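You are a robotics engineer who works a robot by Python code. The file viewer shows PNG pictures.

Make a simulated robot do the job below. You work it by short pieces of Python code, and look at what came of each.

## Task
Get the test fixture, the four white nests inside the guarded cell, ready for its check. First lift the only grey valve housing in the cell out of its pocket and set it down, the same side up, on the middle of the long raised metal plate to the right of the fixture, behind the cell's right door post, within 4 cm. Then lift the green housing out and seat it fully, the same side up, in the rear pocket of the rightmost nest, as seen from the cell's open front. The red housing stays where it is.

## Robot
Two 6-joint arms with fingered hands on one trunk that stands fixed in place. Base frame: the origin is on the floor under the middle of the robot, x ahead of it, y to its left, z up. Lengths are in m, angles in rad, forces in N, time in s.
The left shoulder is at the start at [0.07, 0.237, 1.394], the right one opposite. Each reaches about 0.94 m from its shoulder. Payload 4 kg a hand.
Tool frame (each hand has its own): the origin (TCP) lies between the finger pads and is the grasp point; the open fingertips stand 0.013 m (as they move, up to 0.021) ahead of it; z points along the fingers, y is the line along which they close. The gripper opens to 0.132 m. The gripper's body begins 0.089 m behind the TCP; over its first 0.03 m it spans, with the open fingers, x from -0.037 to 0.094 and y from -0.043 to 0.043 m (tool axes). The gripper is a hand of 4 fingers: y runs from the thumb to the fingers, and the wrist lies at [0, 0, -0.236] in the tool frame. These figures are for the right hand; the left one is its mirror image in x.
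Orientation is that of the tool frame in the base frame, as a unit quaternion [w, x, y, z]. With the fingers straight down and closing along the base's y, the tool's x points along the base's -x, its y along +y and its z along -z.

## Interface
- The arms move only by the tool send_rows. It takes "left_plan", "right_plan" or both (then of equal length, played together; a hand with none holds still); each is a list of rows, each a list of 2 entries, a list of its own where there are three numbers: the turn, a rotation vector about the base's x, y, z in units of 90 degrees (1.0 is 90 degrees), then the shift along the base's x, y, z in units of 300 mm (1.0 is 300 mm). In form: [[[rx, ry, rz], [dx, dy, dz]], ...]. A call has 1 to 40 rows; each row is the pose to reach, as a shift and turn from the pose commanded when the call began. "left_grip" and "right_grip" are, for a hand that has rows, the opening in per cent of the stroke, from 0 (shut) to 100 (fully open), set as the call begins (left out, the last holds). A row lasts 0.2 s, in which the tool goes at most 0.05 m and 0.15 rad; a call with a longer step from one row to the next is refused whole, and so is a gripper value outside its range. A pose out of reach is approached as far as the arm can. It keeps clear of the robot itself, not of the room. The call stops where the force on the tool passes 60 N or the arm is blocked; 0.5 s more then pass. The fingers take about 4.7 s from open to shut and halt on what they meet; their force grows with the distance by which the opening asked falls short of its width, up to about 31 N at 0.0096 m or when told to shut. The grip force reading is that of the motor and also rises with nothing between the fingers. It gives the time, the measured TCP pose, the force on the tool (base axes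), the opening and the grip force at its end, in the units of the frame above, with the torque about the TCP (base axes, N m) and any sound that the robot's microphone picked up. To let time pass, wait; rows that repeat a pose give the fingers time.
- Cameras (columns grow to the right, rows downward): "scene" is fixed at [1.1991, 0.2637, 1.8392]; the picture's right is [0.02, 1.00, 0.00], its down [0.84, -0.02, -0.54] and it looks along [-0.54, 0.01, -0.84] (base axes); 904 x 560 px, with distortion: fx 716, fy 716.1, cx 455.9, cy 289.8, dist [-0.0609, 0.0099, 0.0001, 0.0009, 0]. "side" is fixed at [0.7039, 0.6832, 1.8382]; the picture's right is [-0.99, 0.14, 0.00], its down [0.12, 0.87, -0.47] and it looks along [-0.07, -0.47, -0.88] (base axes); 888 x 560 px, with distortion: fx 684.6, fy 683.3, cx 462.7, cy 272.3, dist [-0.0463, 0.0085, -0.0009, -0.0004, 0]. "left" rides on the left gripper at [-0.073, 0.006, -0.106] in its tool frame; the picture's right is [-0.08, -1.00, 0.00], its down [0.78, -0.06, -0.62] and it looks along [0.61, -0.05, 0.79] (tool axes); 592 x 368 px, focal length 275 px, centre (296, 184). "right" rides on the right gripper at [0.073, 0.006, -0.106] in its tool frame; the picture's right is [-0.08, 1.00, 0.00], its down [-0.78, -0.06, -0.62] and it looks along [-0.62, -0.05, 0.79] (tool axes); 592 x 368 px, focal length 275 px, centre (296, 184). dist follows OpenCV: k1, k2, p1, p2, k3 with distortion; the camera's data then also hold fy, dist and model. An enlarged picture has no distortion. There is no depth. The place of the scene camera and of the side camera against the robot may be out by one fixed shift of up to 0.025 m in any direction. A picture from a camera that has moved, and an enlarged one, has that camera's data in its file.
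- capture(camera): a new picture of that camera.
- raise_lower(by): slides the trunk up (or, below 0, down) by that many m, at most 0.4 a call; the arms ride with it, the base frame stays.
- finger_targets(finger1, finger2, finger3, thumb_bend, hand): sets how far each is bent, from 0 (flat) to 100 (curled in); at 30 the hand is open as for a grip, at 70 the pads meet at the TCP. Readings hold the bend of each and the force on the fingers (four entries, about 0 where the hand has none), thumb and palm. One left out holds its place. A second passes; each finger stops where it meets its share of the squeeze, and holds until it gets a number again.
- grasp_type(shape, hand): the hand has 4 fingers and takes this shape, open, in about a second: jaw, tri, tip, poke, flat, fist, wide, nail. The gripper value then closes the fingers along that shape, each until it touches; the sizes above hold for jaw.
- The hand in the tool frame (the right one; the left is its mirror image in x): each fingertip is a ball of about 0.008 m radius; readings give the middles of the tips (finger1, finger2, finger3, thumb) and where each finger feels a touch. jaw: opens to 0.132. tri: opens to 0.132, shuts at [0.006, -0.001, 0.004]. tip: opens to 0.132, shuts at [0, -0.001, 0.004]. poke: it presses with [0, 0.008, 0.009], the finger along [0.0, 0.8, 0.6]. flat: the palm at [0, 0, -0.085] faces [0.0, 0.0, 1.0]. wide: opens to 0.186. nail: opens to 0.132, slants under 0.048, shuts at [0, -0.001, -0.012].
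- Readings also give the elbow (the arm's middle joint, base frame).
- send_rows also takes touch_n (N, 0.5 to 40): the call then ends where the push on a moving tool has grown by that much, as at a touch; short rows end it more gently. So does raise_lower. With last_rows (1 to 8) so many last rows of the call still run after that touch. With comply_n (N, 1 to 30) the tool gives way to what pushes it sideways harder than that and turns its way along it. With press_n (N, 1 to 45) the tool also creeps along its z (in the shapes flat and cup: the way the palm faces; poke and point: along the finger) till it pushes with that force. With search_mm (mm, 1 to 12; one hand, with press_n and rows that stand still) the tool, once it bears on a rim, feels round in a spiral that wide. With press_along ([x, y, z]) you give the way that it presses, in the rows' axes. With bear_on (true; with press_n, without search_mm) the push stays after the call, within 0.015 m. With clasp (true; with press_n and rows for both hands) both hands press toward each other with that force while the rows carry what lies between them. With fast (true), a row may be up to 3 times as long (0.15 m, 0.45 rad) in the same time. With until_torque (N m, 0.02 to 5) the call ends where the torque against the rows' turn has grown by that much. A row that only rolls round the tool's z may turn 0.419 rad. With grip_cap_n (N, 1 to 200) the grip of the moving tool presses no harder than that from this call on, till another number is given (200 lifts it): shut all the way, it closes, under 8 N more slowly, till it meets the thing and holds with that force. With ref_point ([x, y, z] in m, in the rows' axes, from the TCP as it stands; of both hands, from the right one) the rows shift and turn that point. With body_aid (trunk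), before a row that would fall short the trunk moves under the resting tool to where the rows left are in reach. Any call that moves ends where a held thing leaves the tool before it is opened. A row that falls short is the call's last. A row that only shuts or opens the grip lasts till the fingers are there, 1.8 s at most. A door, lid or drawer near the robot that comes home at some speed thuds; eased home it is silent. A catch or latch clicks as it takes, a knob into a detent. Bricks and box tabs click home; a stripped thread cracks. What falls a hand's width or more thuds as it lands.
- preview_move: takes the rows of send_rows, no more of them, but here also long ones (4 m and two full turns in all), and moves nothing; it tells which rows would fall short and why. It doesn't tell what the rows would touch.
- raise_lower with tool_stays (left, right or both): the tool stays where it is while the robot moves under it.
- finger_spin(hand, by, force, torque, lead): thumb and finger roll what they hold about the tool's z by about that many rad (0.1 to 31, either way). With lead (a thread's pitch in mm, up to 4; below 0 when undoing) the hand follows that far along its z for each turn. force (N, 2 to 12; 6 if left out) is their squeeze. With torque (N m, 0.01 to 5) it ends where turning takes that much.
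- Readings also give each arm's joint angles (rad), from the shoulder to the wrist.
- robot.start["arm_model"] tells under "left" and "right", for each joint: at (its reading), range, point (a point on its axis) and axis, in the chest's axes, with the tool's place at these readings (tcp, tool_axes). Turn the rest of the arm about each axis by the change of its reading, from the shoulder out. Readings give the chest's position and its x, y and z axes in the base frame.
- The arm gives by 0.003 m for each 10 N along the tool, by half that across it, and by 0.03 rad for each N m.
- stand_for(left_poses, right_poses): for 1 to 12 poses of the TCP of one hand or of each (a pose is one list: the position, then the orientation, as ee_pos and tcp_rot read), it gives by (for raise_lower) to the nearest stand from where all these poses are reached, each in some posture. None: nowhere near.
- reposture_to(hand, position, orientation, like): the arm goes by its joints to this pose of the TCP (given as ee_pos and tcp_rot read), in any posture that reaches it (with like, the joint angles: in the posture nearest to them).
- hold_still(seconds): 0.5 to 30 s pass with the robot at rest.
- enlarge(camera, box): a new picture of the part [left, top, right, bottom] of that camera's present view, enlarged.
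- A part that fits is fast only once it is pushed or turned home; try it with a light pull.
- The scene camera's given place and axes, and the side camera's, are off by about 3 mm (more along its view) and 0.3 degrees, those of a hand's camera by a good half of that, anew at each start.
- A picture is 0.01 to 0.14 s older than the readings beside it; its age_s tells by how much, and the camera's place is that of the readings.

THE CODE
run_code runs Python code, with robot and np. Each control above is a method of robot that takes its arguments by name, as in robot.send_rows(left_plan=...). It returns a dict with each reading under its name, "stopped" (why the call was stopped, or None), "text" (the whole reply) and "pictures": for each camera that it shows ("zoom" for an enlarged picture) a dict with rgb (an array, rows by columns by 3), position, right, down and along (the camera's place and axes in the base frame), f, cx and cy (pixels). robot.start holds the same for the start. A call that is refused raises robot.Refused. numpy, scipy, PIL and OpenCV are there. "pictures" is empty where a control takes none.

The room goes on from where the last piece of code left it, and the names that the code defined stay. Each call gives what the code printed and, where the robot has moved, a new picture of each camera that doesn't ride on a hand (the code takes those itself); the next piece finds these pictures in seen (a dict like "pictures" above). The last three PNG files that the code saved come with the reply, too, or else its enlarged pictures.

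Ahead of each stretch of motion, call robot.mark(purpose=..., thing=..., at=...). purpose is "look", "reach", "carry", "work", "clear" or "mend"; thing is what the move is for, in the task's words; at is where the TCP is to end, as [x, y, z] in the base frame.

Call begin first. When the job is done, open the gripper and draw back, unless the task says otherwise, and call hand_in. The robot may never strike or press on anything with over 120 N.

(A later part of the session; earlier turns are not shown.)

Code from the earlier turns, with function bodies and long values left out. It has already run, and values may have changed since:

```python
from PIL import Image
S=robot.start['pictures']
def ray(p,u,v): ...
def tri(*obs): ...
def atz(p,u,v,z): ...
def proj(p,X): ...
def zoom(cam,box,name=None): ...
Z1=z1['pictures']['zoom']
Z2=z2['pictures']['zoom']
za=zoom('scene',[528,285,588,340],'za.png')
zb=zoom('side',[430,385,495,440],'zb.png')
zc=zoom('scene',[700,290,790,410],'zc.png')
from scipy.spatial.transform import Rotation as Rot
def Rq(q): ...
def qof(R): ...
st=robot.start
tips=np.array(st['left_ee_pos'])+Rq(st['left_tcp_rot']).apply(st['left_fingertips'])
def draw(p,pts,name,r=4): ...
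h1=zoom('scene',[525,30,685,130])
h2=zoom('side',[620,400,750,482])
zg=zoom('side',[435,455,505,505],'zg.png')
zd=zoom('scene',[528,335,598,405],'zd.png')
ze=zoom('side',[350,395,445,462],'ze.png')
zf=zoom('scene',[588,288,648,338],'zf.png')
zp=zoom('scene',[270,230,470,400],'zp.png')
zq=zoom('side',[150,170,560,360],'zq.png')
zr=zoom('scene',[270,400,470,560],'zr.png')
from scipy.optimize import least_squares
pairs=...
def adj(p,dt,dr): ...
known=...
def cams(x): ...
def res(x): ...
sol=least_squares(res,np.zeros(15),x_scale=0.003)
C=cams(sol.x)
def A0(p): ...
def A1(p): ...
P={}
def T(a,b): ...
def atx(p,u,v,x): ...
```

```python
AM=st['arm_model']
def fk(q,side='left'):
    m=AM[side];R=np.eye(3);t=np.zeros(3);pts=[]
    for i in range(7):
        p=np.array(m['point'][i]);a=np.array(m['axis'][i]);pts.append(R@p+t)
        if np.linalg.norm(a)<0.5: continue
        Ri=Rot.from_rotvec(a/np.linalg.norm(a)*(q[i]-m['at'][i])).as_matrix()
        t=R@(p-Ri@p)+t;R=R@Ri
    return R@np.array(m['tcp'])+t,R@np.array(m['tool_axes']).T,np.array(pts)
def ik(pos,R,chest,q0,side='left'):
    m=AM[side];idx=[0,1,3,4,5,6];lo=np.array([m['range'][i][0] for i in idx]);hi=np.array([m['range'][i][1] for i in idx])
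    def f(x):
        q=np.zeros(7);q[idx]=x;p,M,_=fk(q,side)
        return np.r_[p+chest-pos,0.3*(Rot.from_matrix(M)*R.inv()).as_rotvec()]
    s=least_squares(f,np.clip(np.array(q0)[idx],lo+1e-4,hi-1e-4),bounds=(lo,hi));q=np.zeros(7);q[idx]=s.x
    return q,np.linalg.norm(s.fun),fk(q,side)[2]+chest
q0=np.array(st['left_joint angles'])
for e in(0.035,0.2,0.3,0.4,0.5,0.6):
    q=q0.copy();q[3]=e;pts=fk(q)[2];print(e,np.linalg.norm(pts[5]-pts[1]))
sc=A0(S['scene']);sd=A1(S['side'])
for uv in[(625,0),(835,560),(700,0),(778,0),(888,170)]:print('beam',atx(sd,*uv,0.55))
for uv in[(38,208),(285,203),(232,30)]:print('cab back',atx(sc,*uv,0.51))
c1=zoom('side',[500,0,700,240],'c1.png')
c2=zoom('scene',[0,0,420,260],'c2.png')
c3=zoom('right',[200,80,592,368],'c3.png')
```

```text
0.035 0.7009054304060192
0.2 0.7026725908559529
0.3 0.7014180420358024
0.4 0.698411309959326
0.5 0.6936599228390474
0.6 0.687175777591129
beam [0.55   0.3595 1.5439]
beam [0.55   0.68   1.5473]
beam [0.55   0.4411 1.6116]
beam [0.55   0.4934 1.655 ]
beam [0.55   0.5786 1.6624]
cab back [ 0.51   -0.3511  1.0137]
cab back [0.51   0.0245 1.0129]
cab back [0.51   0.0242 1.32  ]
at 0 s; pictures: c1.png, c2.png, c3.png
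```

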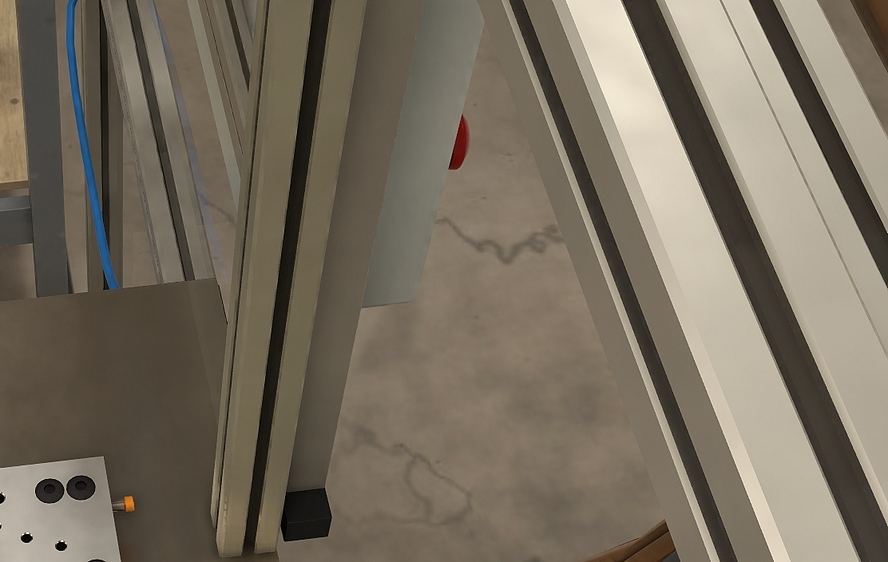

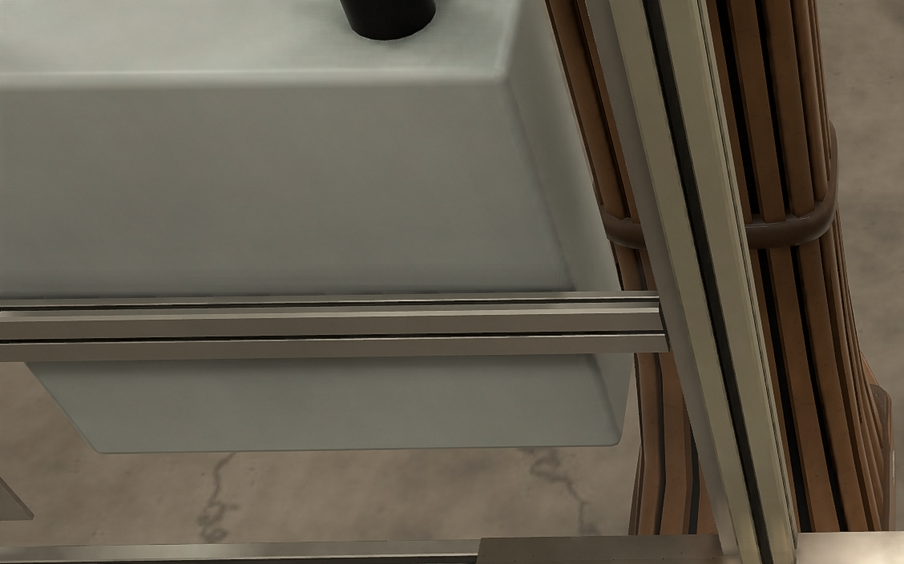

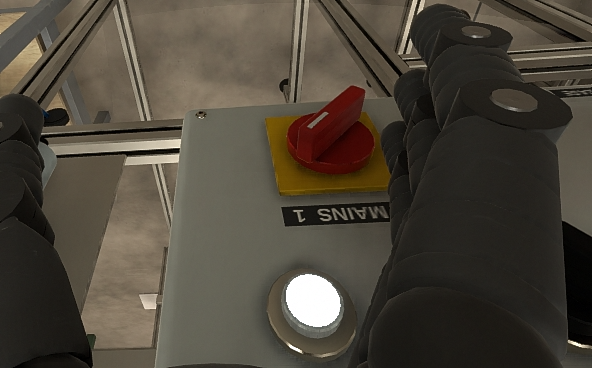

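```python
print('cab front side',atz(A1(c1),414,301,1.013))
rc=S['right']
print('cab front right cam',atz(rc,273,166,1.013))
xf=atz(rc,273,166,1.013)[0]
print('switch base',atx(c3,331,152,xf),'lamp',atx(c3,311,312,xf))
zs=atx(c3,331,152,xf)[2]
print('switch tip',atz(c3,320,120,zs))
print('light curtain end',atz(A1(c1),330,516,0.93),atz(A1(c1),283,515,0.93))
R0=Rq([0,0,1,0])
def Rz(d):return Rot.from_euler('z',d,degrees=True)
def Ry(d):return Rot.from_euler('y',d,degrees=True)
def Rx(d):return Rot.from_euler('x',d,degrees=True)
def post_clear(pts):
    best=9
    for a,b in((pts[1],pts[3]),(pts[3],pts[5])):
        for s in np.linspace(0,1,40):
            X=a+(b-a)*s
            d=np.hypot(max(0.47-X[0],0,X[0]-0.55),max(0.098-X[1],0,X[1]-0.14));best=min(best,d)
    return best
for dz in(0,-0.1,-0.15,-0.2):
  ch=np.array([0,0,1.3925+dz]);print('dz',dz)
  for yaw in(90,-90):
    for tilt,dy in((-30,60),(-25,70),(30,-115)):
        Rg=Rx(tilt)*Rz(yaw)*R0
        q,e,pts=ik(np.array([0.661,0.423,0.95]),Rg,ch,q0)
        q2,e2,pts2=ik(np.array([0.83,0.137,0.978]),Rz(dy)*Ry(-4.5)*Rg,ch,q)
        print(yaw,tilt,dy,q.round(2),round(e,4),q2.round(2),round(e2,4),round(post_clear(pts2),3))
    for pit in(-4.5,-9):
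        q,e,pts=ik(np.array([0.745,0.423,0.952]),Ry(pit)*Rz(yaw)*R0,ch,q0);print('  rear',yaw,pit,q.round(2),round(e,4))
```

```text
cab front side [0.4064 0.0254 1.013 ]
cab front right cam [ 0.3947 -0.3576  1.013 ]
switch base [ 0.3947 -0.2699  1.0653] lamp [ 0.3947 -0.3005  1.154 ]
switch tip [ 0.3714 -0.2787  1.0653]
light curtain end [0.4753 0.1323 0.93  ] [0.5066 0.1271 0.93  ]
dz 0
90 -30 60 [-1.15  2.55  0.    1.32  0.29  0.73 -0.73] 0.1016 [-1.06  2.57  0.    1.68  1.6   0.49 -1.11] 0.2883 0.289
90 -25 70 [-1.15  2.57  0.    1.32  0.23  0.69 -0.69] 0.0939 [-1.03  2.57  0.    1.7   1.64  0.41 -0.99] 0.3024 0.284
90 30 -115 [-1.09  2.57  0.    1.6  -1.51  0.37  0.82] 0.1588 [-1.07  2.57  0.    1.65 -1.66 -0.52 -0.81] 0.2842 0.294
  rear 90 -4.5 [-1.15  2.57  0.    1.32  0.04  0.42 -0.6 ] 0.1423
  rear 90 -9 [-1.15  2.57  0.    1.34  0.12  0.35 -0.67] 0.1322
-90 -30 60 [-1.15  2.55  0.    1.32 -2.85 -0.73 -0.73] 0.1016 [-1.06  2.57  0.    1.68 -1.54 -0.49 -1.11] 0.2882 0.289
-90 -25 70 [-1.15  2.57  0.    1.33 -2.86 -0.67 -0.72] 0.0945 [-1.03  2.57  0.    1.7  -1.5  -0.41 -0.99] 0.3023 0.284
-90 30 -115 [-1.09  2.57  0.    1.6  -1.51  0.37 -2.32] 0.1589 [-0.97  2.57  0.    1.55 -2.44 -0.5  -3.  ] 0.3061 0.303
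  rear -90 -4.5 [-1.15  2.57  0.    1.36 -2.86 -0.35 -0.82] 0.1468
  rear -90 -9 [-1.15  2.57  0.    1.36 -2.86 -0.31 -0.83] 0.1339
dz -0.1
90 -30 60 [-1.15  2.57  0.    1.12  0.28  1.01 -0.67] 0.0451 [-0.89  2.57  0.    1.74  1.47  0.41 -0.94] 0.2675 0.278
90 -25 70 [-1.15  2.57  0.    1.12  0.23  0.97 -0.65] 0.0416 [-0.87  2.57  0.    1.76  1.47  0.33 -0.8 ] 0.2832 0.273
90 30 -115 [-0.89  2.57  0.    1.68 -1.37  0.52  0.66] 0.1414 [-0.91  2.57  0.    1.71 -1.81 -0.46 -0.64] 0.2632 0.284
  rear 90 -4.5 [-1.07  2.57  0.    1.24 -0.03  0.6  -0.52] 0.1203
  rear 90 -9 [-1.06  2.57  0.    1.27  0.    0.52 -0.56] 0.1092
-90 -30 60 [-0.82  2.51  0.    1.71 -0.49  0.41 -3.  ] 0.1673 [-0.77  2.57  0.    1.7   0.52  0.35 -3.  ] 0.2869 0.285
-90 -25 70 [-0.87  2.57  0.    1.67 -0.48  0.42 -3.  ] 0.1498 [-0.79  2.57  0.    1.71  0.63  0.31 -3.  ] 0.2922 0.283
-90 30 -115 [-0.89  2.57  0.    1.68 -1.37  0.52 -2.48] 0.1415 [-0.83  2.57  0.    1.63 -2.45 -0.47 -3.  ] 0.2763 0.295
  rear -90 -4.5 [-0.94  2.57  0.    1.54 -0.67  0.32 -3.  ] 0.1414
  rear -90 -9 [-0.94  2.57  0.    1.55 -0.69  0.26 -3.  ] 0.1284
dz -0.15
90 -30 60 [-1.15  2.57  0.    1.    0.28  1.16 -0.64] 0.027 [-0.81  2.57  0.    1.76  1.37  0.38 -0.82] 0.2608 0.274
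90 -25 70 [-1.13  2.57  0.    1.04  0.22  1.1  -0.61] 0.0315 [-0.78  2.57  0.    1.78  1.33  0.3  -0.64] 0.2771 0.27
90 30 -115 [-0.79  2.57  0.    1.7  -1.31  0.59  0.59] 0.1365 [-0.82  2.57  0.    1.73 -1.9  -0.44 -0.51] 0.2563 0.28
  rear 90 -4.5 [-0.98  2.57  0.    1.26 -0.11  0.66 -0.45] 0.1154
  rear 90 -9 [-0.97  2.57  0.    1.29 -0.09  0.58 -0.46] 0.1041
-90 -30 60 [-0.71  2.46  0.    1.72 -0.48  0.52 -3.  ] 0.1599 [-0.7   2.57  0.    1.72  0.52  0.35 -3.  ] 0.2752 0.281
-90 -25 70 [-0.78  2.57  0.    1.65 -0.44  0.54 -3.  ] 0.1437 [-0.72  2.57  0.    1.74  0.63  0.3  -3.  ] 0.2829 0.278
-90 30 -115 [-0.79  2.57  0.    1.7  -1.31  0.59 -2.55] 0.1366 [-0.76  2.57  0.    1.66 -2.46 -0.46 -3.  ] 0.2654 0.291
  rear -90 -4.5 [-0.85  2.57  0.    1.55 -0.66  0.41 -3.  ] 0.1365
  rear -90 -9 [-0.85  2.57  0.    1.56 -0.67  0.34 -3.  ] 0.1232
dz -0.2
90 -30 60 [-1.1   2.57  0.    0.96  0.25  1.26 -0.59] 0.0217 [-0.73  2.57  0.    1.77  1.24  0.36 -0.67] 0.2565 0.271
90 -25 70 [-1.03  2.57  0.    1.05  0.16  1.16 -0.55] 0.0281 [-0.7   2.57  0.    1.8   1.16  0.28 -0.44] 0.2734 0.267
90 30 -115 [-0.7   2.57  0.    1.72 -1.24  0.67  0.51] 0.134 [-0.74  2.57  0.    1.74 -2.02 -0.43 -0.37] 0.2519 0.277
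  rear 90 -4.5 [-0.89  2.57  0.    1.27 -0.17  0.73 -0.39] 0.1132
  rear 90 -9 [-0.88  2.57  0.    1.3  -0.16  0.65 -0.4 ] 0.1017
-90 -30 60 [-0.61  2.44  0.    1.71 -0.45  0.64 -3.  ] 0.1537 [-0.64  2.57  0.    1.74  0.53  0.36 -3.  ] 0.2665 0.277
-90 -25 70 [-0.69  2.55  0.    1.64 -0.41  0.65 -3.  ] 0.139 [-0.66  2.57  0.    1.76  0.63  0.3  -3.  ] 0.2766 0.273
-90 30 -115 [-0.7   2.57  0.    1.72 -1.24  0.67 -2.63] 0.1341 [-0.69  2.57  0.    1.69 -2.46 -0.46 -3.  ] 0.2575 0.287
  rear -90 -4.5 [-0.76  2.57  0.    1.56 -0.65  0.49 -3.  ] 0.1346
  rear -90 -9 [-0.76  2.57  0.    1.57 -0.66  0.43 -3.  ] 0.1211
at 0 s; pictures: none, as the robot has not moved
```

```python
rng=np.random.default_rng(0)
def allik(pos,R,ch,n=30):
    out=[];rg=np.array(AM['left']['range'])
    for i in range(n):
        q,e,pts=ik(np.array(pos),R,ch,rng.uniform(rg[:,0],rg[:,1]))
        if e<1e-3 and not any(np.abs(q-o[0]).max()<0.05 for o in out): out.append((q,pts))
    return out
ch=np.array([0,0,1.3925])
for q,pts in allik(st['left_ee_pos'],R0,ch):print('start',q.round(2),pts[3])
for dz in(0,-0.15):
  ch=np.array([0,0,1.3925+dz]);print('dz',dz)
  for yaw in(90,-90):
    for tilt,dy in((0,None),(-30,60),(30,-115)):
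        Rg=Rx(tilt)*Rz(yaw)*R0
        for q,pts in allik([0.661,0.423,0.95],Rg,ch,16):print(' grasp',yaw,tilt,q.round(2),pts[3].round(2))
        if dy is not None:
            for q,pts in allik([0.83,0.137,0.978],Rz(dy)*Ry(-4.5)*Rg,ch,16):print('   plate',dy,q.round(2),pts[3].round(2),round(post_clear(pts),3))
    for pit in(-4.5,-9,-15):
        for q,pts in allik([0.745,0.423,0.952],Ry(pit)*Rz(yaw)*R0,ch,16):print(' rear',yaw,pit,q.round(2),pts[3].round(2))
```

```text
start [-0.39  2.11  0.    1.88 -1.17  1.04 -1.26] [0.1682 0.5438 1.5521]
start [-0.39  2.11  0.    1.88  1.97 -1.04  1.88] [0.1683 0.5437 1.5522]
dz 0
 grasp 90 0 [ 0.76  0.32  0.    0.93  0.23 -1.71  2.95] [0.33 0.35 1.17]
   plate 60 [ 0.95 -0.08  0.    0.62  0.13 -1.08 -2.09] [0.38 0.21 1.21] 0.054
 grasp 90 30 [ 0.69  0.12  0.    1.02  2.71  1.66 -0.13] [0.32 0.28 1.14]
   plate -115 [ 1.02 -0.05  0.    0.5   0.27 -1.07  1.12] [0.39 0.22 1.23] 0.07
 rear 90 -9 [ 1.03  0.28  0.    0.44  0.18 -1.34  2.88] [0.38 0.33 1.24]
 rear 90 -15 [ 0.87  0.3   0.    0.73  0.25 -1.36  2.92] [0.35 0.34 1.19]
 grasp -90 0 [ 0.76  0.32  0.    0.93  0.23 -1.71 -0.19] [0.33 0.35 1.17]
   plate 60 [ 0.95 -0.08  0.    0.62  0.13 -1.08  1.05] [0.38 0.21 1.21] 0.054
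 grasp -90 30 [ 0.69  0.12  0.    1.02 -0.43 -1.66 -0.13] [0.32 0.28 1.14]
   plate -115 [ 1.02 -0.05  0.    0.5   0.27 -1.07 -2.02] [0.39 0.22 1.23] 0.07
 rear -90 -9 [ 1.03  0.28  0.    0.44  0.18 -1.34 -0.26] [0.38 0.33 1.24]
 rear -90 -15 [ 0.87  0.3   0.    0.73  0.25 -1.36 -0.23] [0.35 0.34 1.19]
dz -0.15
 grasp 90 -30 [ 0.99  0.51  0.    0.78  0.81 -1.97  2.95] [0.35 0.41 1.1 ]
 grasp 90 -30 [ 0.99  0.51  0.    0.78 -2.33  1.97 -0.19] [0.35 0.41 1.1 ]
   plate 60 [ 1.03 -0.09  0.    0.92  0.11 -1.45 -2.03] [0.39 0.2  1.09] 0.053
 grasp 90 30 [ 0.8   0.14  0.    1.26  2.68  1.97 -0.3 ] [0.35 0.29 1.02]
 grasp 90 30 [ 0.8   0.14  0.    1.26 -0.46 -1.97  2.84] [0.35 0.29 1.02]
   plate -115 [ 1.06 -0.06  0.    0.85  0.23 -1.45  1.23] [0.4  0.22 1.1 ] 0.069
 rear 90 -4.5 [ 1.17  0.29  0.    0.63  0.13 -1.73  2.91] [0.4  0.34 1.14]
 rear 90 -9 [ 1.07  0.31  0.    0.81  0.19 -1.74  2.93] [0.38 0.35 1.11]
 rear 90 -15 [ 0.96  0.33  0.    1.    0.26 -1.72  2.96] [0.37 0.35 1.07]
 grasp -90 -30 [ 0.99  0.51  0.    0.78  0.81 -1.97 -0.19] [0.35 0.41 1.1 ]
 grasp -90 -30 [ 0.99  0.51  0.    0.78 -2.33  1.97  2.95] [0.35 0.41 1.1 ]
   plate 60 [ 1.03 -0.09  0.    0.92  0.11 -1.45  1.11] [0.39 0.2  1.09] 0.053
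 grasp -90 30 [ 0.8   0.14  0.    1.26 -0.46 -1.97 -0.3 ] [0.35 0.29 1.02]
 grasp -90 30 [0.8  0.14 0.   1.26 2.68 1.97 2.84] [0.35 0.29 1.02]
   plate -115 [ 1.06 -0.06  0.    0.85  0.23 -1.45 -1.92] [0.4  0.22 1.1 ] 0.069
 rear -90 -4.5 [ 1.17  0.29  0.    0.63  0.13 -1.73 -0.24] [0.4  0.34 1.14]
 rear -90 -9 [ 1.07  0.31  0.    0.82  0.19 -1.74 -0.21] [0.38 0.35 1.11]
 rear -90 -15 [ 0.96  0.33  0.    1.    0.26 -1.72 -0.18] [0.37 0.35 1.07]
at 0 s; pictures: none, as the robot has not moved
```

```python
ch=np.array([0,0,1.3925])
qd=np.array([0.76,0.32,0,0.93,0.0,-1.6,-0.19])
def sim(qa,qb):
    pa=fk(qa)[0]+ch;pb=fk(qb)[0]+ch
    for s in np.linspace(0,1,11):
        p,M,pts=fk(qa+(qb-qa)*s);p=p+ch;pts=pts+ch
        t=np.clip((p-pa)@(pb-pa)/((pb-pa)@(pb-pa)),0,1)
        print(round(s,1),p.round(3),'wr',pts[5].round(2),'el',pts[3].round(2),'dev',round(np.linalg.norm(p-pa-t*(pb-pa)),3))
for roll,pos in((35,[0.655,0.415,1.03]),(0,[0.65,0.423,1.03]),(20,[0.62,0.45,1.08])):
    Rg=Ry(-6)*Rx(roll)*Rz(-90)*R0
    q,e,pts=ik(np.array(pos),Rg,ch,qd);print(roll,q.round(2),e);sim(q0,q)
for roll in(30,35,40):
  for dy in(-100,-110,-120):
    q,e,pts=ik(np.array([0.828,0.14,0.977]),Rz(dy)*Ry(-10.5)*Rx(roll)*Rz(-90)*R0,ch,qd);print('plate',roll,dy,q.round(2),round(e,4),pts[5].round(3),round(post_clear(pts),3))
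for roll in(10,15,20,35):
    q,e,pts=ik(np.array([0.7555,0.42,0.951]),Ry(-10.5)*Rx(roll)*Rz(-90)*R0,ch,qd);print('rear',roll,q.round(2),round(e,4))
    q,e,pts=ik(np.array([0.658,0.507,0.951]),Ry(-6)*Rx(roll)*Rz(-90)*R0,ch,qd);print('green',roll,q.round(2),round(e,4))
```

```text
35 [ 0.63  0.09  0.    1.32 -0.55 -1.78 -0.18] 1.1793637700542968e-14
0.0 [0.463 0.478 1.154] wr [0.46 0.48 1.39] el [0.17 0.54 1.55] dev 0.0
0.1 [0.545 0.461 1.177] wr [0.45 0.52 1.39] el [0.13 0.57 1.5 ] dev 0.064
0.2 [0.616 0.472 1.23 ] wr [0.44 0.55 1.37] el [0.11 0.59 1.44] dev 0.148
0.3 [0.663 0.515 1.29 ] wr [0.44 0.58 1.34] el [0.1  0.59 1.37] dev 0.231
0.4 [0.681 0.58  1.331] wr [0.45 0.58 1.31] el [0.1  0.58 1.3 ] dev 0.293
0.5 [0.678 0.647 1.333] wr [0.46 0.57 1.27] el [0.12 0.56 1.24] dev 0.324
0.6 [0.665 0.695 1.291] wr [0.49 0.55 1.24] el [0.15 0.52 1.18] dev 0.324
0.7 [0.655 0.7   1.217] wr [0.52 0.5  1.21] el [0.19 0.47 1.14] dev 0.293
0.8 [0.654 0.652 1.133] wr [0.56 0.44 1.2 ] el [0.23 0.41 1.12] dev 0.23
0.9 [0.657 0.553 1.063] wr [0.6  0.37 1.2 ] el [0.27 0.34 1.11] dev 0.132
1.0 [0.655 0.415 1.03 ] wr [0.63 0.28 1.22] el [0.31 0.27 1.12] dev 0.0
0 [ 0.69  0.39  0.    1.28  0.34 -1.88 -0.12] 3.8598089384839664e-15
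0.0 [0.463 0.478 1.154] wr [0.46 0.48 1.39] el [0.17 0.54 1.55] dev 0.0
0.1 [0.548 0.451 1.19 ] wr [0.46 0.52 1.4 ] el [0.14 0.57 1.51] dev 0.078
0.2 [0.623 0.464 1.262] wr [0.45 0.55 1.39] el [0.11 0.59 1.46] dev 0.178
0.3 [0.668 0.521 1.337] wr [0.44 0.58 1.38] el [0.1  0.59 1.4 ] dev 0.272
0.4 [0.681 0.608 1.381] wr [0.45 0.6  1.36] el [0.1  0.59 1.34] dev 0.339
0.5 [0.67  0.697 1.372] wr [0.46 0.6  1.33] el [0.12 0.58 1.29] dev 0.371
0.6 [0.653 0.753 1.308] wr [0.48 0.6  1.3 ] el [0.14 0.55 1.24] dev 0.368
0.7 [0.645 0.754 1.211] wr [0.51 0.57 1.28] el [0.18 0.52 1.2 ] dev 0.331
0.8 [0.647 0.689 1.113] wr [0.54 0.54 1.26] el [0.22 0.48 1.17] dev 0.256
0.9 [0.654 0.569 1.046] wr [0.58 0.49 1.26] el [0.26 0.43 1.16] dev 0.142
1.0 [0.65  0.423 1.03 ] wr [0.63 0.42 1.27] el [0.3  0.37 1.16] dev 0.0
20 [ 0.63  0.33  0.    1.52 -0.07 -2.01 -0.19] 0.0009886257679912354
0.0 [0.463 0.478 1.154] wr [0.46 0.48 1.39] el [0.17 0.54 1.55] dev 0.0
0.1 [0.545 0.446 1.184] wr [0.45 0.51 1.39] el [0.14 0.57 1.51] dev 0.066
0.2 [0.618 0.447 1.25 ] wr [0.44 0.54 1.38] el [0.11 0.59 1.45] dev 0.153
0.3 [0.664 0.489 1.325] wr [0.44 0.56 1.37] el [0.1  0.6  1.39] dev 0.242
0.4 [0.678 0.561 1.379] wr [0.44 0.56 1.34] el [0.1  0.59 1.33] dev 0.311
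0.5 [0.668 0.64  1.388] wr [0.46 0.56 1.32] el [0.12 0.57 1.27] dev 0.345
0.6 [0.649 0.699 1.346] wr [0.47 0.55 1.3 ] el [0.14 0.55 1.22] dev 0.343
0.7 [0.634 0.714 1.268] wr [0.5  0.52 1.29] el [0.17 0.51 1.18] dev 0.305
0.8 [0.628 0.672 1.179] wr [0.53 0.48 1.28] el [0.21 0.46 1.15] dev 0.232
0.9 [0.627 0.578 1.109] wr [0.57 0.43 1.28] el [0.25 0.41 1.14] dev 0.128
1.0 [0.621 0.45  1.079] wr [0.6  0.37 1.3 ] el [0.3  0.35 1.14] dev 0.0
plate 30 -100 [ 0.94 -0.06  0.    0.64  0.22 -1.08 -1.71] 0.0 [0.718 0.197 1.178] 0.066
plate 30 -110 [ 1.02 -0.03  0.    0.49  0.34 -1.07 -1.95] 0.0 [0.73  0.215 1.178] 0.081
plate 30 -120 [ 1.17 -0.01  0.    0.18  0.47 -1.   -2.22] 0.0044 [0.739 0.231 1.179] 0.093
plate 35 -100 [ 0.85 -0.06  0.    0.78  0.22 -1.04 -1.71] 0.0 [0.701 0.198 1.167] 0.065
plate 35 -110 [ 0.91 -0.03  0.    0.67  0.37 -1.06 -1.94] 0.0 [0.713 0.22  1.167] 0.083
plate 35 -120 [ 1.02  0.    0.    0.45  0.5  -1.05 -2.2 ] 0.0 [0.728 0.238 1.167] 0.098
plate 40 -100 [ 0.77 -0.06  0.    0.88  0.23 -0.98 -1.71] 0.0 [0.684 0.199 1.155] 0.065
plate 40 -110 [ 0.82 -0.02  0.    0.79  0.4  -1.01 -1.95] 0.0 [0.696 0.223 1.155] 0.086
plate 40 -120 [ 0.91  0.01  0.    0.62  0.55 -1.04 -2.2 ] 0.0 [0.713 0.245 1.155] 0.102
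rear 10 [ 0.99  0.21  0.    0.52 -0.03 -1.31 -0.15] 0.0
green 10 [ 0.69  0.41  0.    1.    0.17 -1.58 -0.22] 0.0
rear 15 [ 0.97  0.18  0.    0.55 -0.13 -1.32 -0.1 ] 0.0
green 15 [ 0.67  0.38  0.    1.04  0.06 -1.58 -0.2 ] 0.0
rear 20 [ 0.97  0.15  0.    0.55 -0.25 -1.31 -0.05] 0.0
green 20 [ 0.65  0.35  0.    1.06 -0.05 -1.57 -0.18] 0.0
rear 35 [ 1.02  0.07  0.    0.38 -0.6  -1.24  0.16] 0.0
green 35 [ 0.62  0.25  0.    1.07 -0.39 -1.53 -0.11] 0.0
at 0 s; pictures: none, as the robot has not moved
```

```python
def rows_between(p0,Ra,p1,Rb,n):
    rv=(Rb*Ra.inv()).as_rotvec();d=np.array(p1)-p0
    return [[list(rv*s/(np.pi/2)),list(d*s/0.3)] for s in np.linspace(0,1,n+1)[1:]]
Rg=Ry(-6)*Rx(35)*Rz(-90)*R0
r=robot.preview_move(left_plan=rows_between(np.array(st['left_ee_pos']),R0,[0.65,0.41,1.06],Rg,16));print(r['text'])
poses=[[0.658,0.416,0.949]+qof(Rg),[0.828,0.14,0.977]+qof(Rz(-115)*Ry(-4.5)*Rg),[0.7555,0.42,0.951]+qof(Ry(-10.5)*Rx(15)*Rz(-90)*R0),[0.658,0.507,0.951]+qof(Ry(-6)*Rx(15)*Rz(-90)*R0)]
r=robot.stand_for(left_poses=[[float(v) for v in p] for p in poses]);print(r['text'])
```

```text
left hand would fall short: row 5, 6, 7, 8, 9, 10, 11, 12, 13, 14, 15, 16 (row 5: joint 2 at its end (1 is at the shoulder); short by 0.007 m and 0.052 rad; another posture of the arm reaches the last pose; with body_aid the robot looks for a place from which the rows are in reach)
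left fingertips at the last pose, as now bent (base frame): [[0.725, 0.392, 1.052], [0.724, 0.411, 1.065], [0.722, 0.43, 1.078], [0.575, 0.411, 1.05]]
by: -0.2
at 0 s; pictures: scene, side
```

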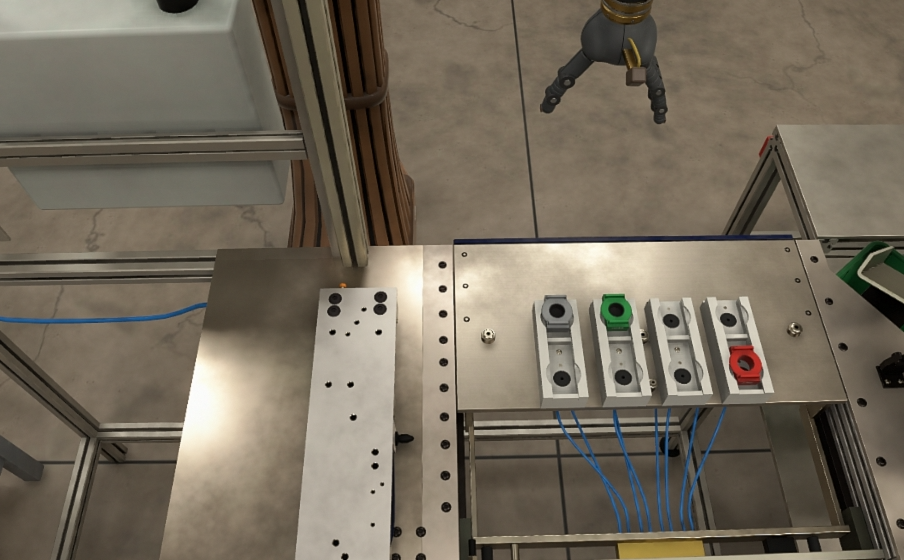

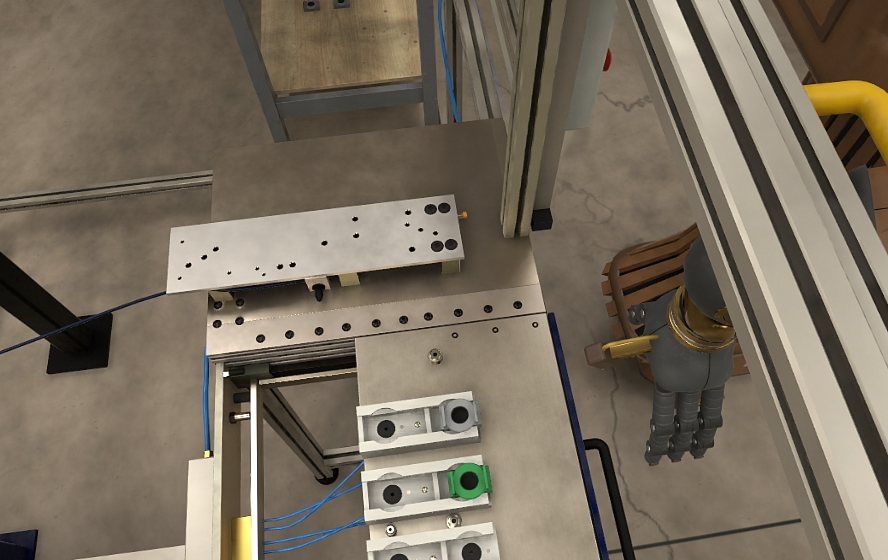

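```python
def sf(p,R):
    r=robot.stand_for(left_poses=[[float(v) for v in list(p)+qof(R)]]);return r['text']
for p in poses:print(np.round(p,3),robot.stand_for(left_poses=[[float(v) for v in p]])['text'])
for x in(0.72,0.73,0.74,0.75,0.76,0.77):print(x,sf([x,0.42,0.951],Ry(-10.5)*Rx(15)*Rz(-90)*R0))
for x in(0.80,0.81,0.82,0.83,0.84):print(x,sf([x,0.14,0.977],Rz(-115)*Ry(-4.5)*Rg))
# right arm if trunk sinks with tool staying
qr=np.array(st['right_joint angles'])
for dz in np.arange(0,-0.21,-0.04):
    qr,e,pts=ik(np.array(st['right_ee_pos']),R0,np.array([0,0,1.3925+dz]),qr,'right');print(round(dz,2),qr.round(3),round(e,4),pts[3].round(2))
```

```text
[ 0.658  0.416  0.949 -0.177  0.662  0.685  0.248] by: -0.2
[ 0.828  0.14   0.977  0.15   0.933 -0.179  0.273] by: -0.2
[ 0.756  0.42   0.951 -0.028  0.69   0.707  0.156] by: -0.2
[ 0.658  0.507  0.951 -0.055  0.695  0.705  0.129] by: -0.2
0.72 by: -0.2
0.73 by: -0.2
0.74 by: -0.2
0.75 by: -0.2
0.76 by: -0.2
0.77 by: None
0.8 by: -0.2
0.81 by: -0.2
0.82 by: -0.2
0.83 by: -0.2
0.84 by: -0.2
0.0 [-0.338  2.009  0.     2.498 -1.6    1.025  2.582] 0.0 [ 0.15 -0.56  1.53]
-0.04 [-0.164  1.952  0.     2.509 -1.478  1.167  2.521] 0.0 [ 0.12 -0.57  1.48]
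-0.08 [-0.026  1.987  0.     2.502 -1.334  1.224  2.466] 0.0 [ 0.1  -0.56  1.46]
-0.12 [ 0.079  2.092  0.     2.478 -1.168  1.222  2.385] 0.0 [ 0.09 -0.55  1.45]
-0.16 [ 0.161  2.221  0.     2.437 -0.996  1.212  2.276] 0.0 [ 0.07 -0.52  1.45]
-0.2 [ 0.225  2.349  0.     2.382 -0.831  1.221  2.153] 0.0 [ 0.04 -0.49  1.45]
at 0 s; pictures: scene, side
```

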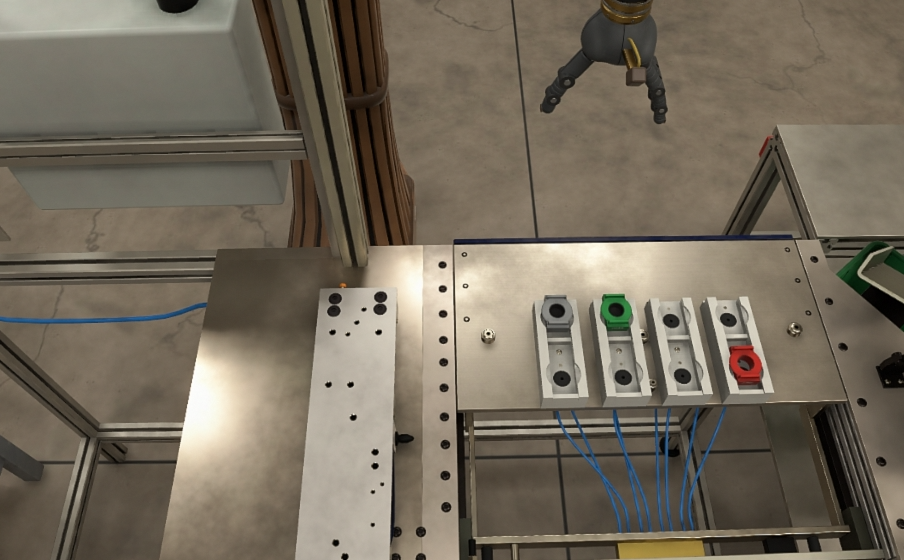

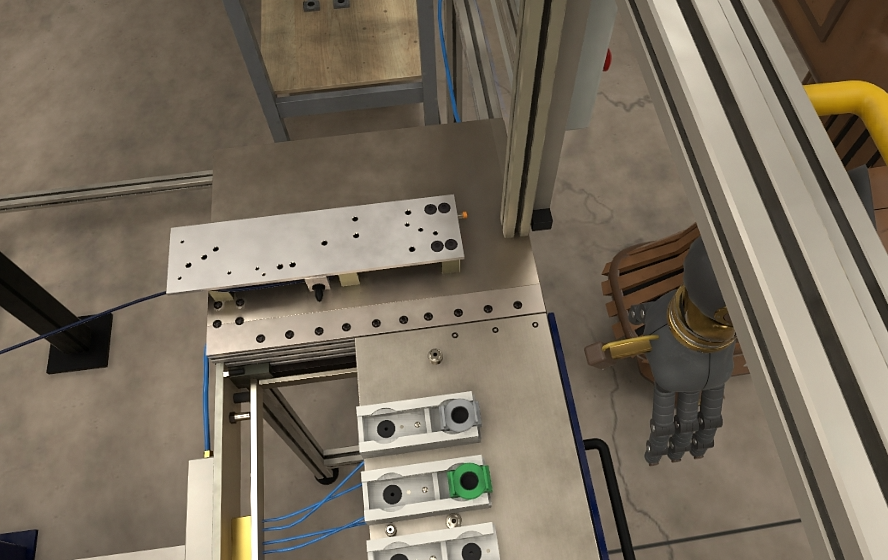

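```python
print(sf(st['left_ee_pos'],R0)); print(sf([0.65,0.41,1.06],Rg))
for p in poses:
    r=robot.preview_move(left_plan=rows_between(np.array(st['left_ee_pos']),R0,p[:3],Rq(p[3:]),2));print(r['text'].split('\n')[0])
```

```text
by: 0.0
by: 0.0
left hand would fall short: row 1, 2 (row 1: joint 2 at its end (1 is at the shoulder); short by 0.066 m and 0.384 rad; another posture of the arm reaches the last pose; with body_aid the robot looks for a place from which the rows are in reach)
left hand would fall short: row 1, 2 (row 1: joint 2 at its end (1 is at the shoulder); short by 0.137 m and 0.716 rad; another posture of the arm reaches the last pose; with body_aid the robot looks for a place from which the rows are in reach)
left hand would fall short: row 1, 2 (row 1: joint 2 at its end (1 is at the shoulder); short by 0.072 m and 0.314 rad; another posture of the arm reaches the last pose; with body_aid the robot looks for a place from which the rows are in reach)
left hand would fall short: row 2 (row 2: joint 2 at its end (1 is at the shoulder); short by 0.142 m and 0.803 rad; another posture of the arm reaches the last pose; with body_aid the robot looks for a place from which the rows are in reach)
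at 0 s; pictures: scene, side
```

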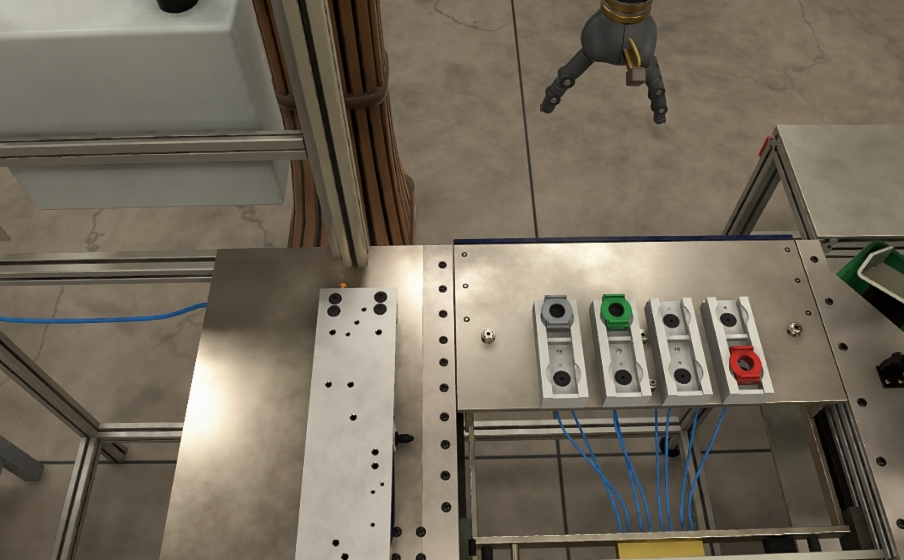

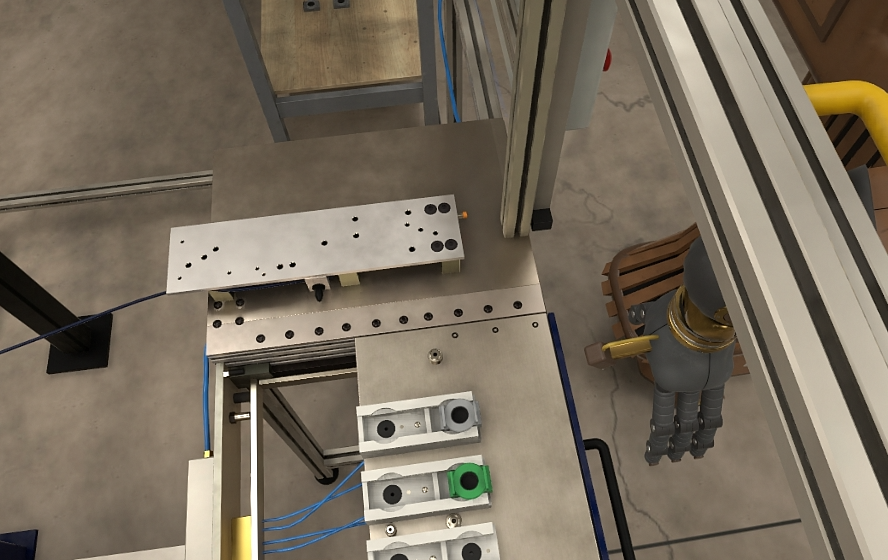

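```python
pre=np.array([0.652,0.412,1.06])
ql,e,_=ik(pre,Rg,ch,qd);print(ql,e)
robot.mark(purpose='reach',thing='grey valve housing',at=[0.659,0.416,0.949])
r=robot.grasp_type(shape='tip',hand='left');print(r['left_fingertips'],r['left_bend'])
try:
    r=robot.reposture_to(hand='left',position=[float(v) for v in pre],orientation=[float(v) for v in qof(Rg)],like=[float(v) for v in ql]);print(r['text'])
except robot.Refused as ex:
    print('refused',ex)
```

```text
[ 0.6548  0.0869  0.      1.3753 -0.5602 -1.8499 -0.2241] 2.694058888804049e-14
[[-0.0219, 0.0992, -0.01], [-0.0002, 0.0737, 0.0051], [0.0226, 0.0992, -0.0106], [0.0006, -0.0762, 0.0031]] [3.0, 30.0, 3.0, 25.0]
time: 7.6
left_ee_pos: [0.6518, 0.4125, 1.0599]
left_tcp_rot: [-0.177, 0.662, 0.685, 0.247]
left_force: [-0.1, -0.3, 0.1]
left_ft_torque: [0.03, -0.03, -0.02]
left_grip_width: 0.1318
left_grip_force: 0.1
left_shape: tip
left_bend: [1.0, 30.0, 1.0, 30.0]
left_finger forces: [0.0, 0.0, 0.0, 0.0, 0.0, 0.0]
left_fingertips: [[-0.0229, 0.1019, -0.0108], [-0.0002, 0.0737, 0.0051], [0.0222, 0.1026, -0.0119], [0.0007, -0.0759, 0.0043]]
left_joint angles: [0.656, 0.087, 0.0, 1.37, -0.562, -1.85, -0.22]
left_elbow: [0.3126, 0.2648, 1.1333]
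right_ee_pos: [0.3308, -0.3312, 1.1115]
right_tcp_rot: [-0.001, -0.001, 1.0, 0.0]
right_force: [0.0, -0.1, -0.1]
right_ft_torque: [0.0, -0.01, 0.01]
right_grip_width: 0.1318
right_grip_force: 0.1
right_shape: jaw
right_bend: [30.0, 30.0, 30.0, 30.0]
right_finger forces: [0.1, 0.0, 0.1, 0.0, 0.1, 0.2]
right_fingertips: [[0.0226, 0.0733, 0.0054], [-0.0001, 0.0741, 0.005], [-0.0226, 0.0741, 0.0051], [-0.0002, -0.075, 0.0043]]
right_joint angles: [-0.333, 1.986, 0.0, 2.498, -1.607, 1.045, 2.578]
right_elbow: [0.1463, -0.5646, 1.5217]
trunk travel left (down, up): [-0.877, 0.063]
chest position: [-0.0002, -0.0016, 1.3925]
chest axes: [[1.0, 0.0001, -0.0004], [-0.0001, 1.0, 0.0002], [0.0004, -0.0002, 1.0]]
at 8 s; pictures: scene, side
```

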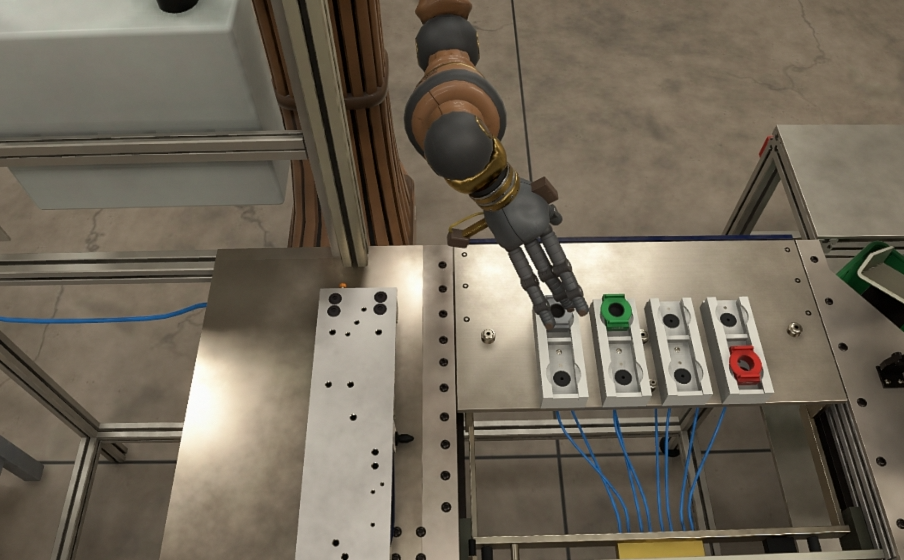

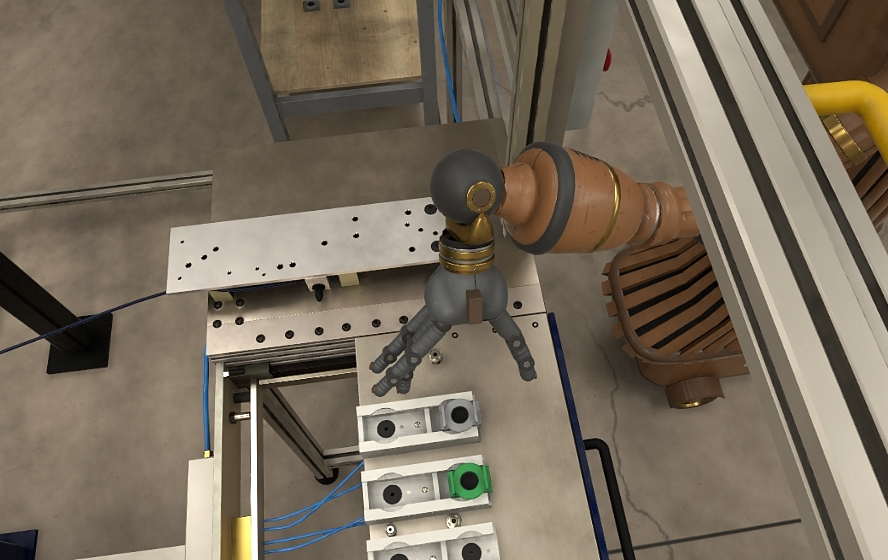

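```python
last=r
def tipsw(r): return np.array(r['left_ee_pos'])+Rq(r['left_tcp_rot']).apply(r['left_fingertips'])
t1=tipsw(r);print(t1)
L1=robot.capture(camera='left')['pictures']['left']
draw(L1,[P[k] for k in P],'l1.png',2)
k1=zoom('side',[355,310,555,436]);draw(A1(k1),t1,'k1.png')
k2=zoom('scene',[510,265,620,335]);draw(A0(k2),t1,'k2.png')
```

```text
[[0.7536 0.3877 1.0663]
 [0.7255 0.4154 1.0633]
 [0.7515 0.424  1.0929]
 [0.5766 0.4154 1.0489]]
at 8 s; pictures: l1.png, k1.png, k2.png
```

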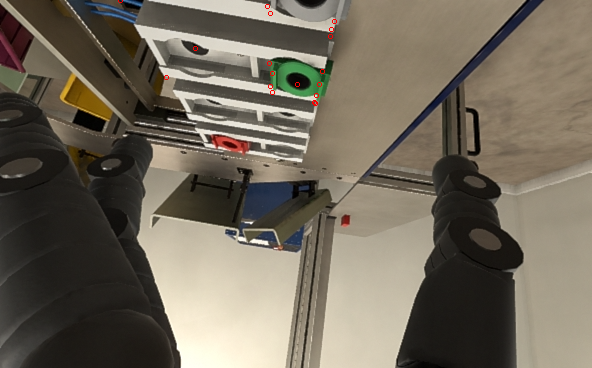

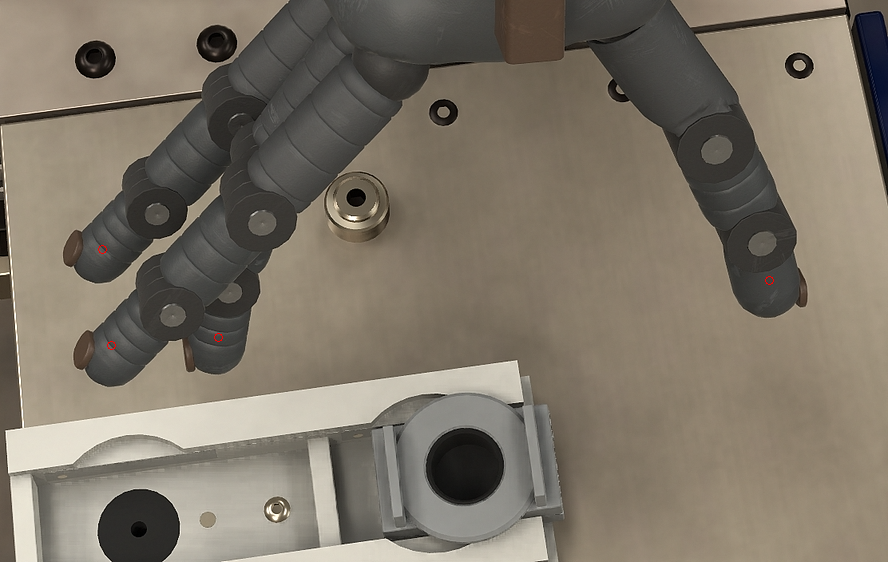

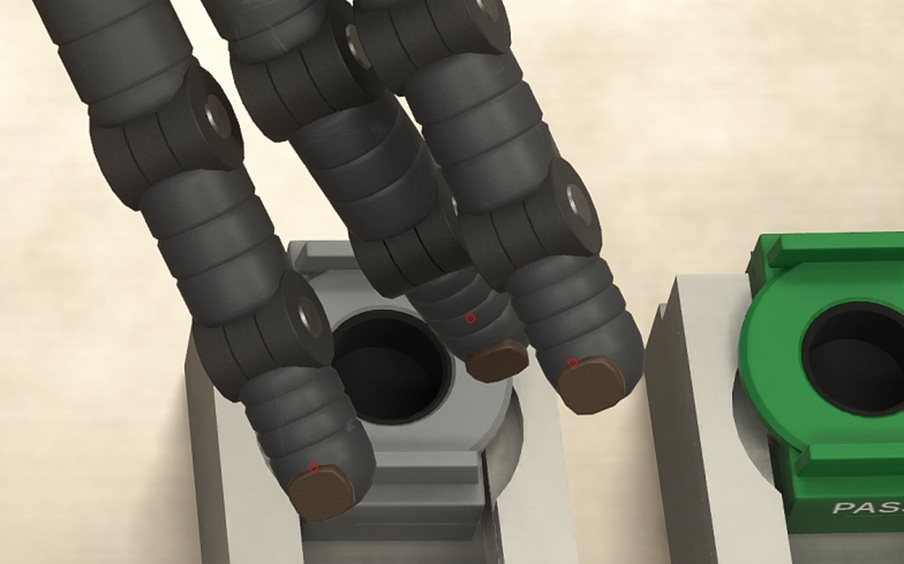

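```python
m1=zoom('left',[250,0,370,120]);draw(m1,[P[k] for k in P],'m1.png',2)
m2=zoom('left',[120,0,260,100]);draw(m2,[P[k] for k in P],'m2.png',2)
m3=zoom('left',[260,50,345,108],'m3.png')
```

```text
at 8 s; pictures: m1.png, m2.png, m3.png
```

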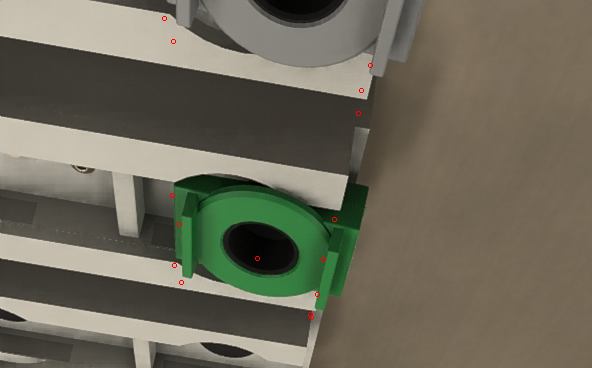

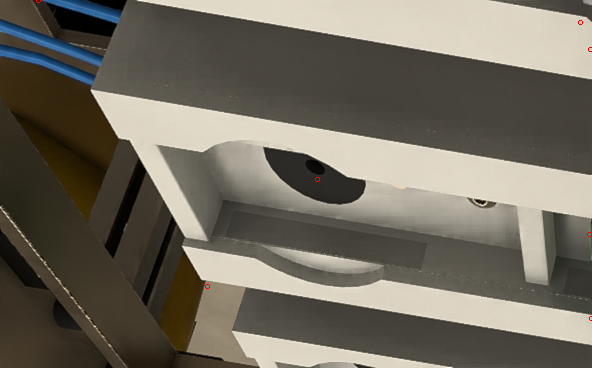

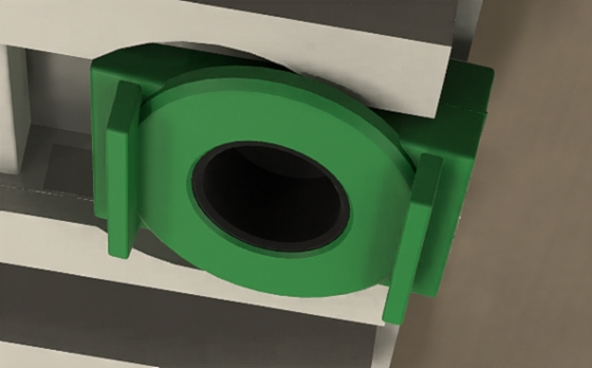

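```python
obs={k:[(0,)+a,(1,)+b] for k,(a,b) in pairs.items()}
Rt1=Rq(last['left_tcp_rot'])
for p_ in(m1,m2,m3,L1):p_['Rt']=Rt1
for k,o in {'green_c':(m3,271,196),'n2_fri':(m3,435,118),'green_rib_rear_rr':(m3,106,127),'green_rib_rear_rl':(m3,109,256),'green_rib_front_rr':(m3,409,205),'green_rib_front_rl':(m3,383,321),'n1_fl':(m1,368,99),'rear2_hole':(m2,315,166),'n2_rl':(m2,202,279)}.items():
    obs[k].append((2,)+o)
known=[(0,h1,130,447,tips[3]),(0,h1,745,502,tips[0]),(1,h2,218,380,tips[0]),(1,h2,372,360,tips[1]),(1,h2,522,337,tips[2]),
(1,k1,100,257,t1[0]),(1,k1,217,347,t1[1]),(1,k1,111,359,t1[2]),(1,k1,766,285,t1[3]),(0,k2,325,462,t1[0]),(0,k2,590,352,t1[2])]
ksig=[1.5,1.5,3,3,3,.6,.6,.6,.8,.8,.8]
def camx(x,c,p):
    if c<2:return adj(p,*cams(x)[c])
    return adj(p,p['Rt'].apply(x[15:18]),p['Rt'].apply(x[18:21]))
def res2(x,ret=False):
    r=[];Q={};cache={}
    def cx(c,p):
        if id(p) not in cache:cache[id(p)]=camx(x,c,p)
        return cache[id(p)]
    for k,ol in obs.items():
        oo=[(cx(c,p),u,v) for c,p,u,v in ol];X,_=tri(*oo);Q[k]=X
        for o_ in oo:
            o,d=ray(*o_);r+=list(np.cross(X-o,d)/0.0002)
    for (c,p,u,v,X),s in zip(known,ksig):
        o,d=ray(cx(c,p),u,v);r+=list(np.cross(X-o,d)/(s*1e-3))
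    for pre_ in('pl_','n'):
        zs=np.array([Q[k][2] for k in Q if k.startswith(pre_)]);r+=list((zs-zs.mean())/0.0007)
    r+=list(x[0:3]/0.012)+list(x[3:6]/0.003)+list(x[9:12]/0.003)+list(x[6:9]/0.004)+list(x[12:15]/0.004)+list(x[15:18]/0.0015)+list(x[18:21]/0.0025)
    return Q if ret else np.array(r)
x0=np.r_[sol.x,np.zeros(6)]
sol2=least_squares(res2,x0,x_scale=0.003);X=sol2.x;print(X,sol2.cost)
C=cams(X);Pold=P;P=res2(X,True)
for k in('grey_c','green_c','rear1_hole','n1_rr','n1_fr','pl_h5','div_r_f','grey_body_rl','grey_body_rr','grey_rib_rear_rr'):print(k,P[k],P[k]-Pold[k])
for c,p,u,v,Xk in known:print((proj(camx(X,c,p),Xk)-[u,v]).round(1))
```

```text
[-0.0043 -0.0023 -0.0048  0.002  -0.001   0.0021 -0.0001 -0.0031 -0.0039
 -0.0022  0.0008 -0.0024  0.0007  0.0029 -0.0043  0.0008  0.0001  0.0023
  0.0005 -0.0007  0.001 ] 33.33417947955526
grey_c [0.6607 0.4206 0.9405] [-0.0007 -0.0023 -0.0016]
green_c [0.6608 0.5079 0.9397] [-0.0005 -0.002  -0.0021]
rear1_hole [0.7607 0.4201 0.9205] [-0.0003 -0.0026 -0.0017]
n1_rr [0.7966 0.3888 0.9368] [-0.0002 -0.0028 -0.0016]
n1_fr [0.64   0.3893 0.9368] [-0.0009 -0.0023 -0.0016]
pl_h5 [0.8245 0.1326 0.9483] [-0.0009 -0.0039 -0.0015]
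div_r_f [0.7003 0.4031 0.9305] [-0.0006 -0.0025 -0.0016]
grey_body_rl [0.6874 0.436  0.9358] [-0.0006 -0.0023 -0.0016]
grey_body_rr [0.6869 0.4043 0.9357] [-0.0007 -0.0024 -0.0016]
grey_rib_rear_rr [0.6835 0.4061 0.9438] [-0.0007 -0.0024 -0.0015]
[ 3.9 -2.3]
[4.2 1.1]
[-0.7 11.3]
[-7.6  9. ]
[-6.4 12.3]
[1.3 1. ]
[ 0.8 -1.2]
[-0.1 -4.5]
[1.7 2.7]
[6.  3.2]
[-0.4  7.6]
at 8 s; pictures: none, as the robot has not moved
```

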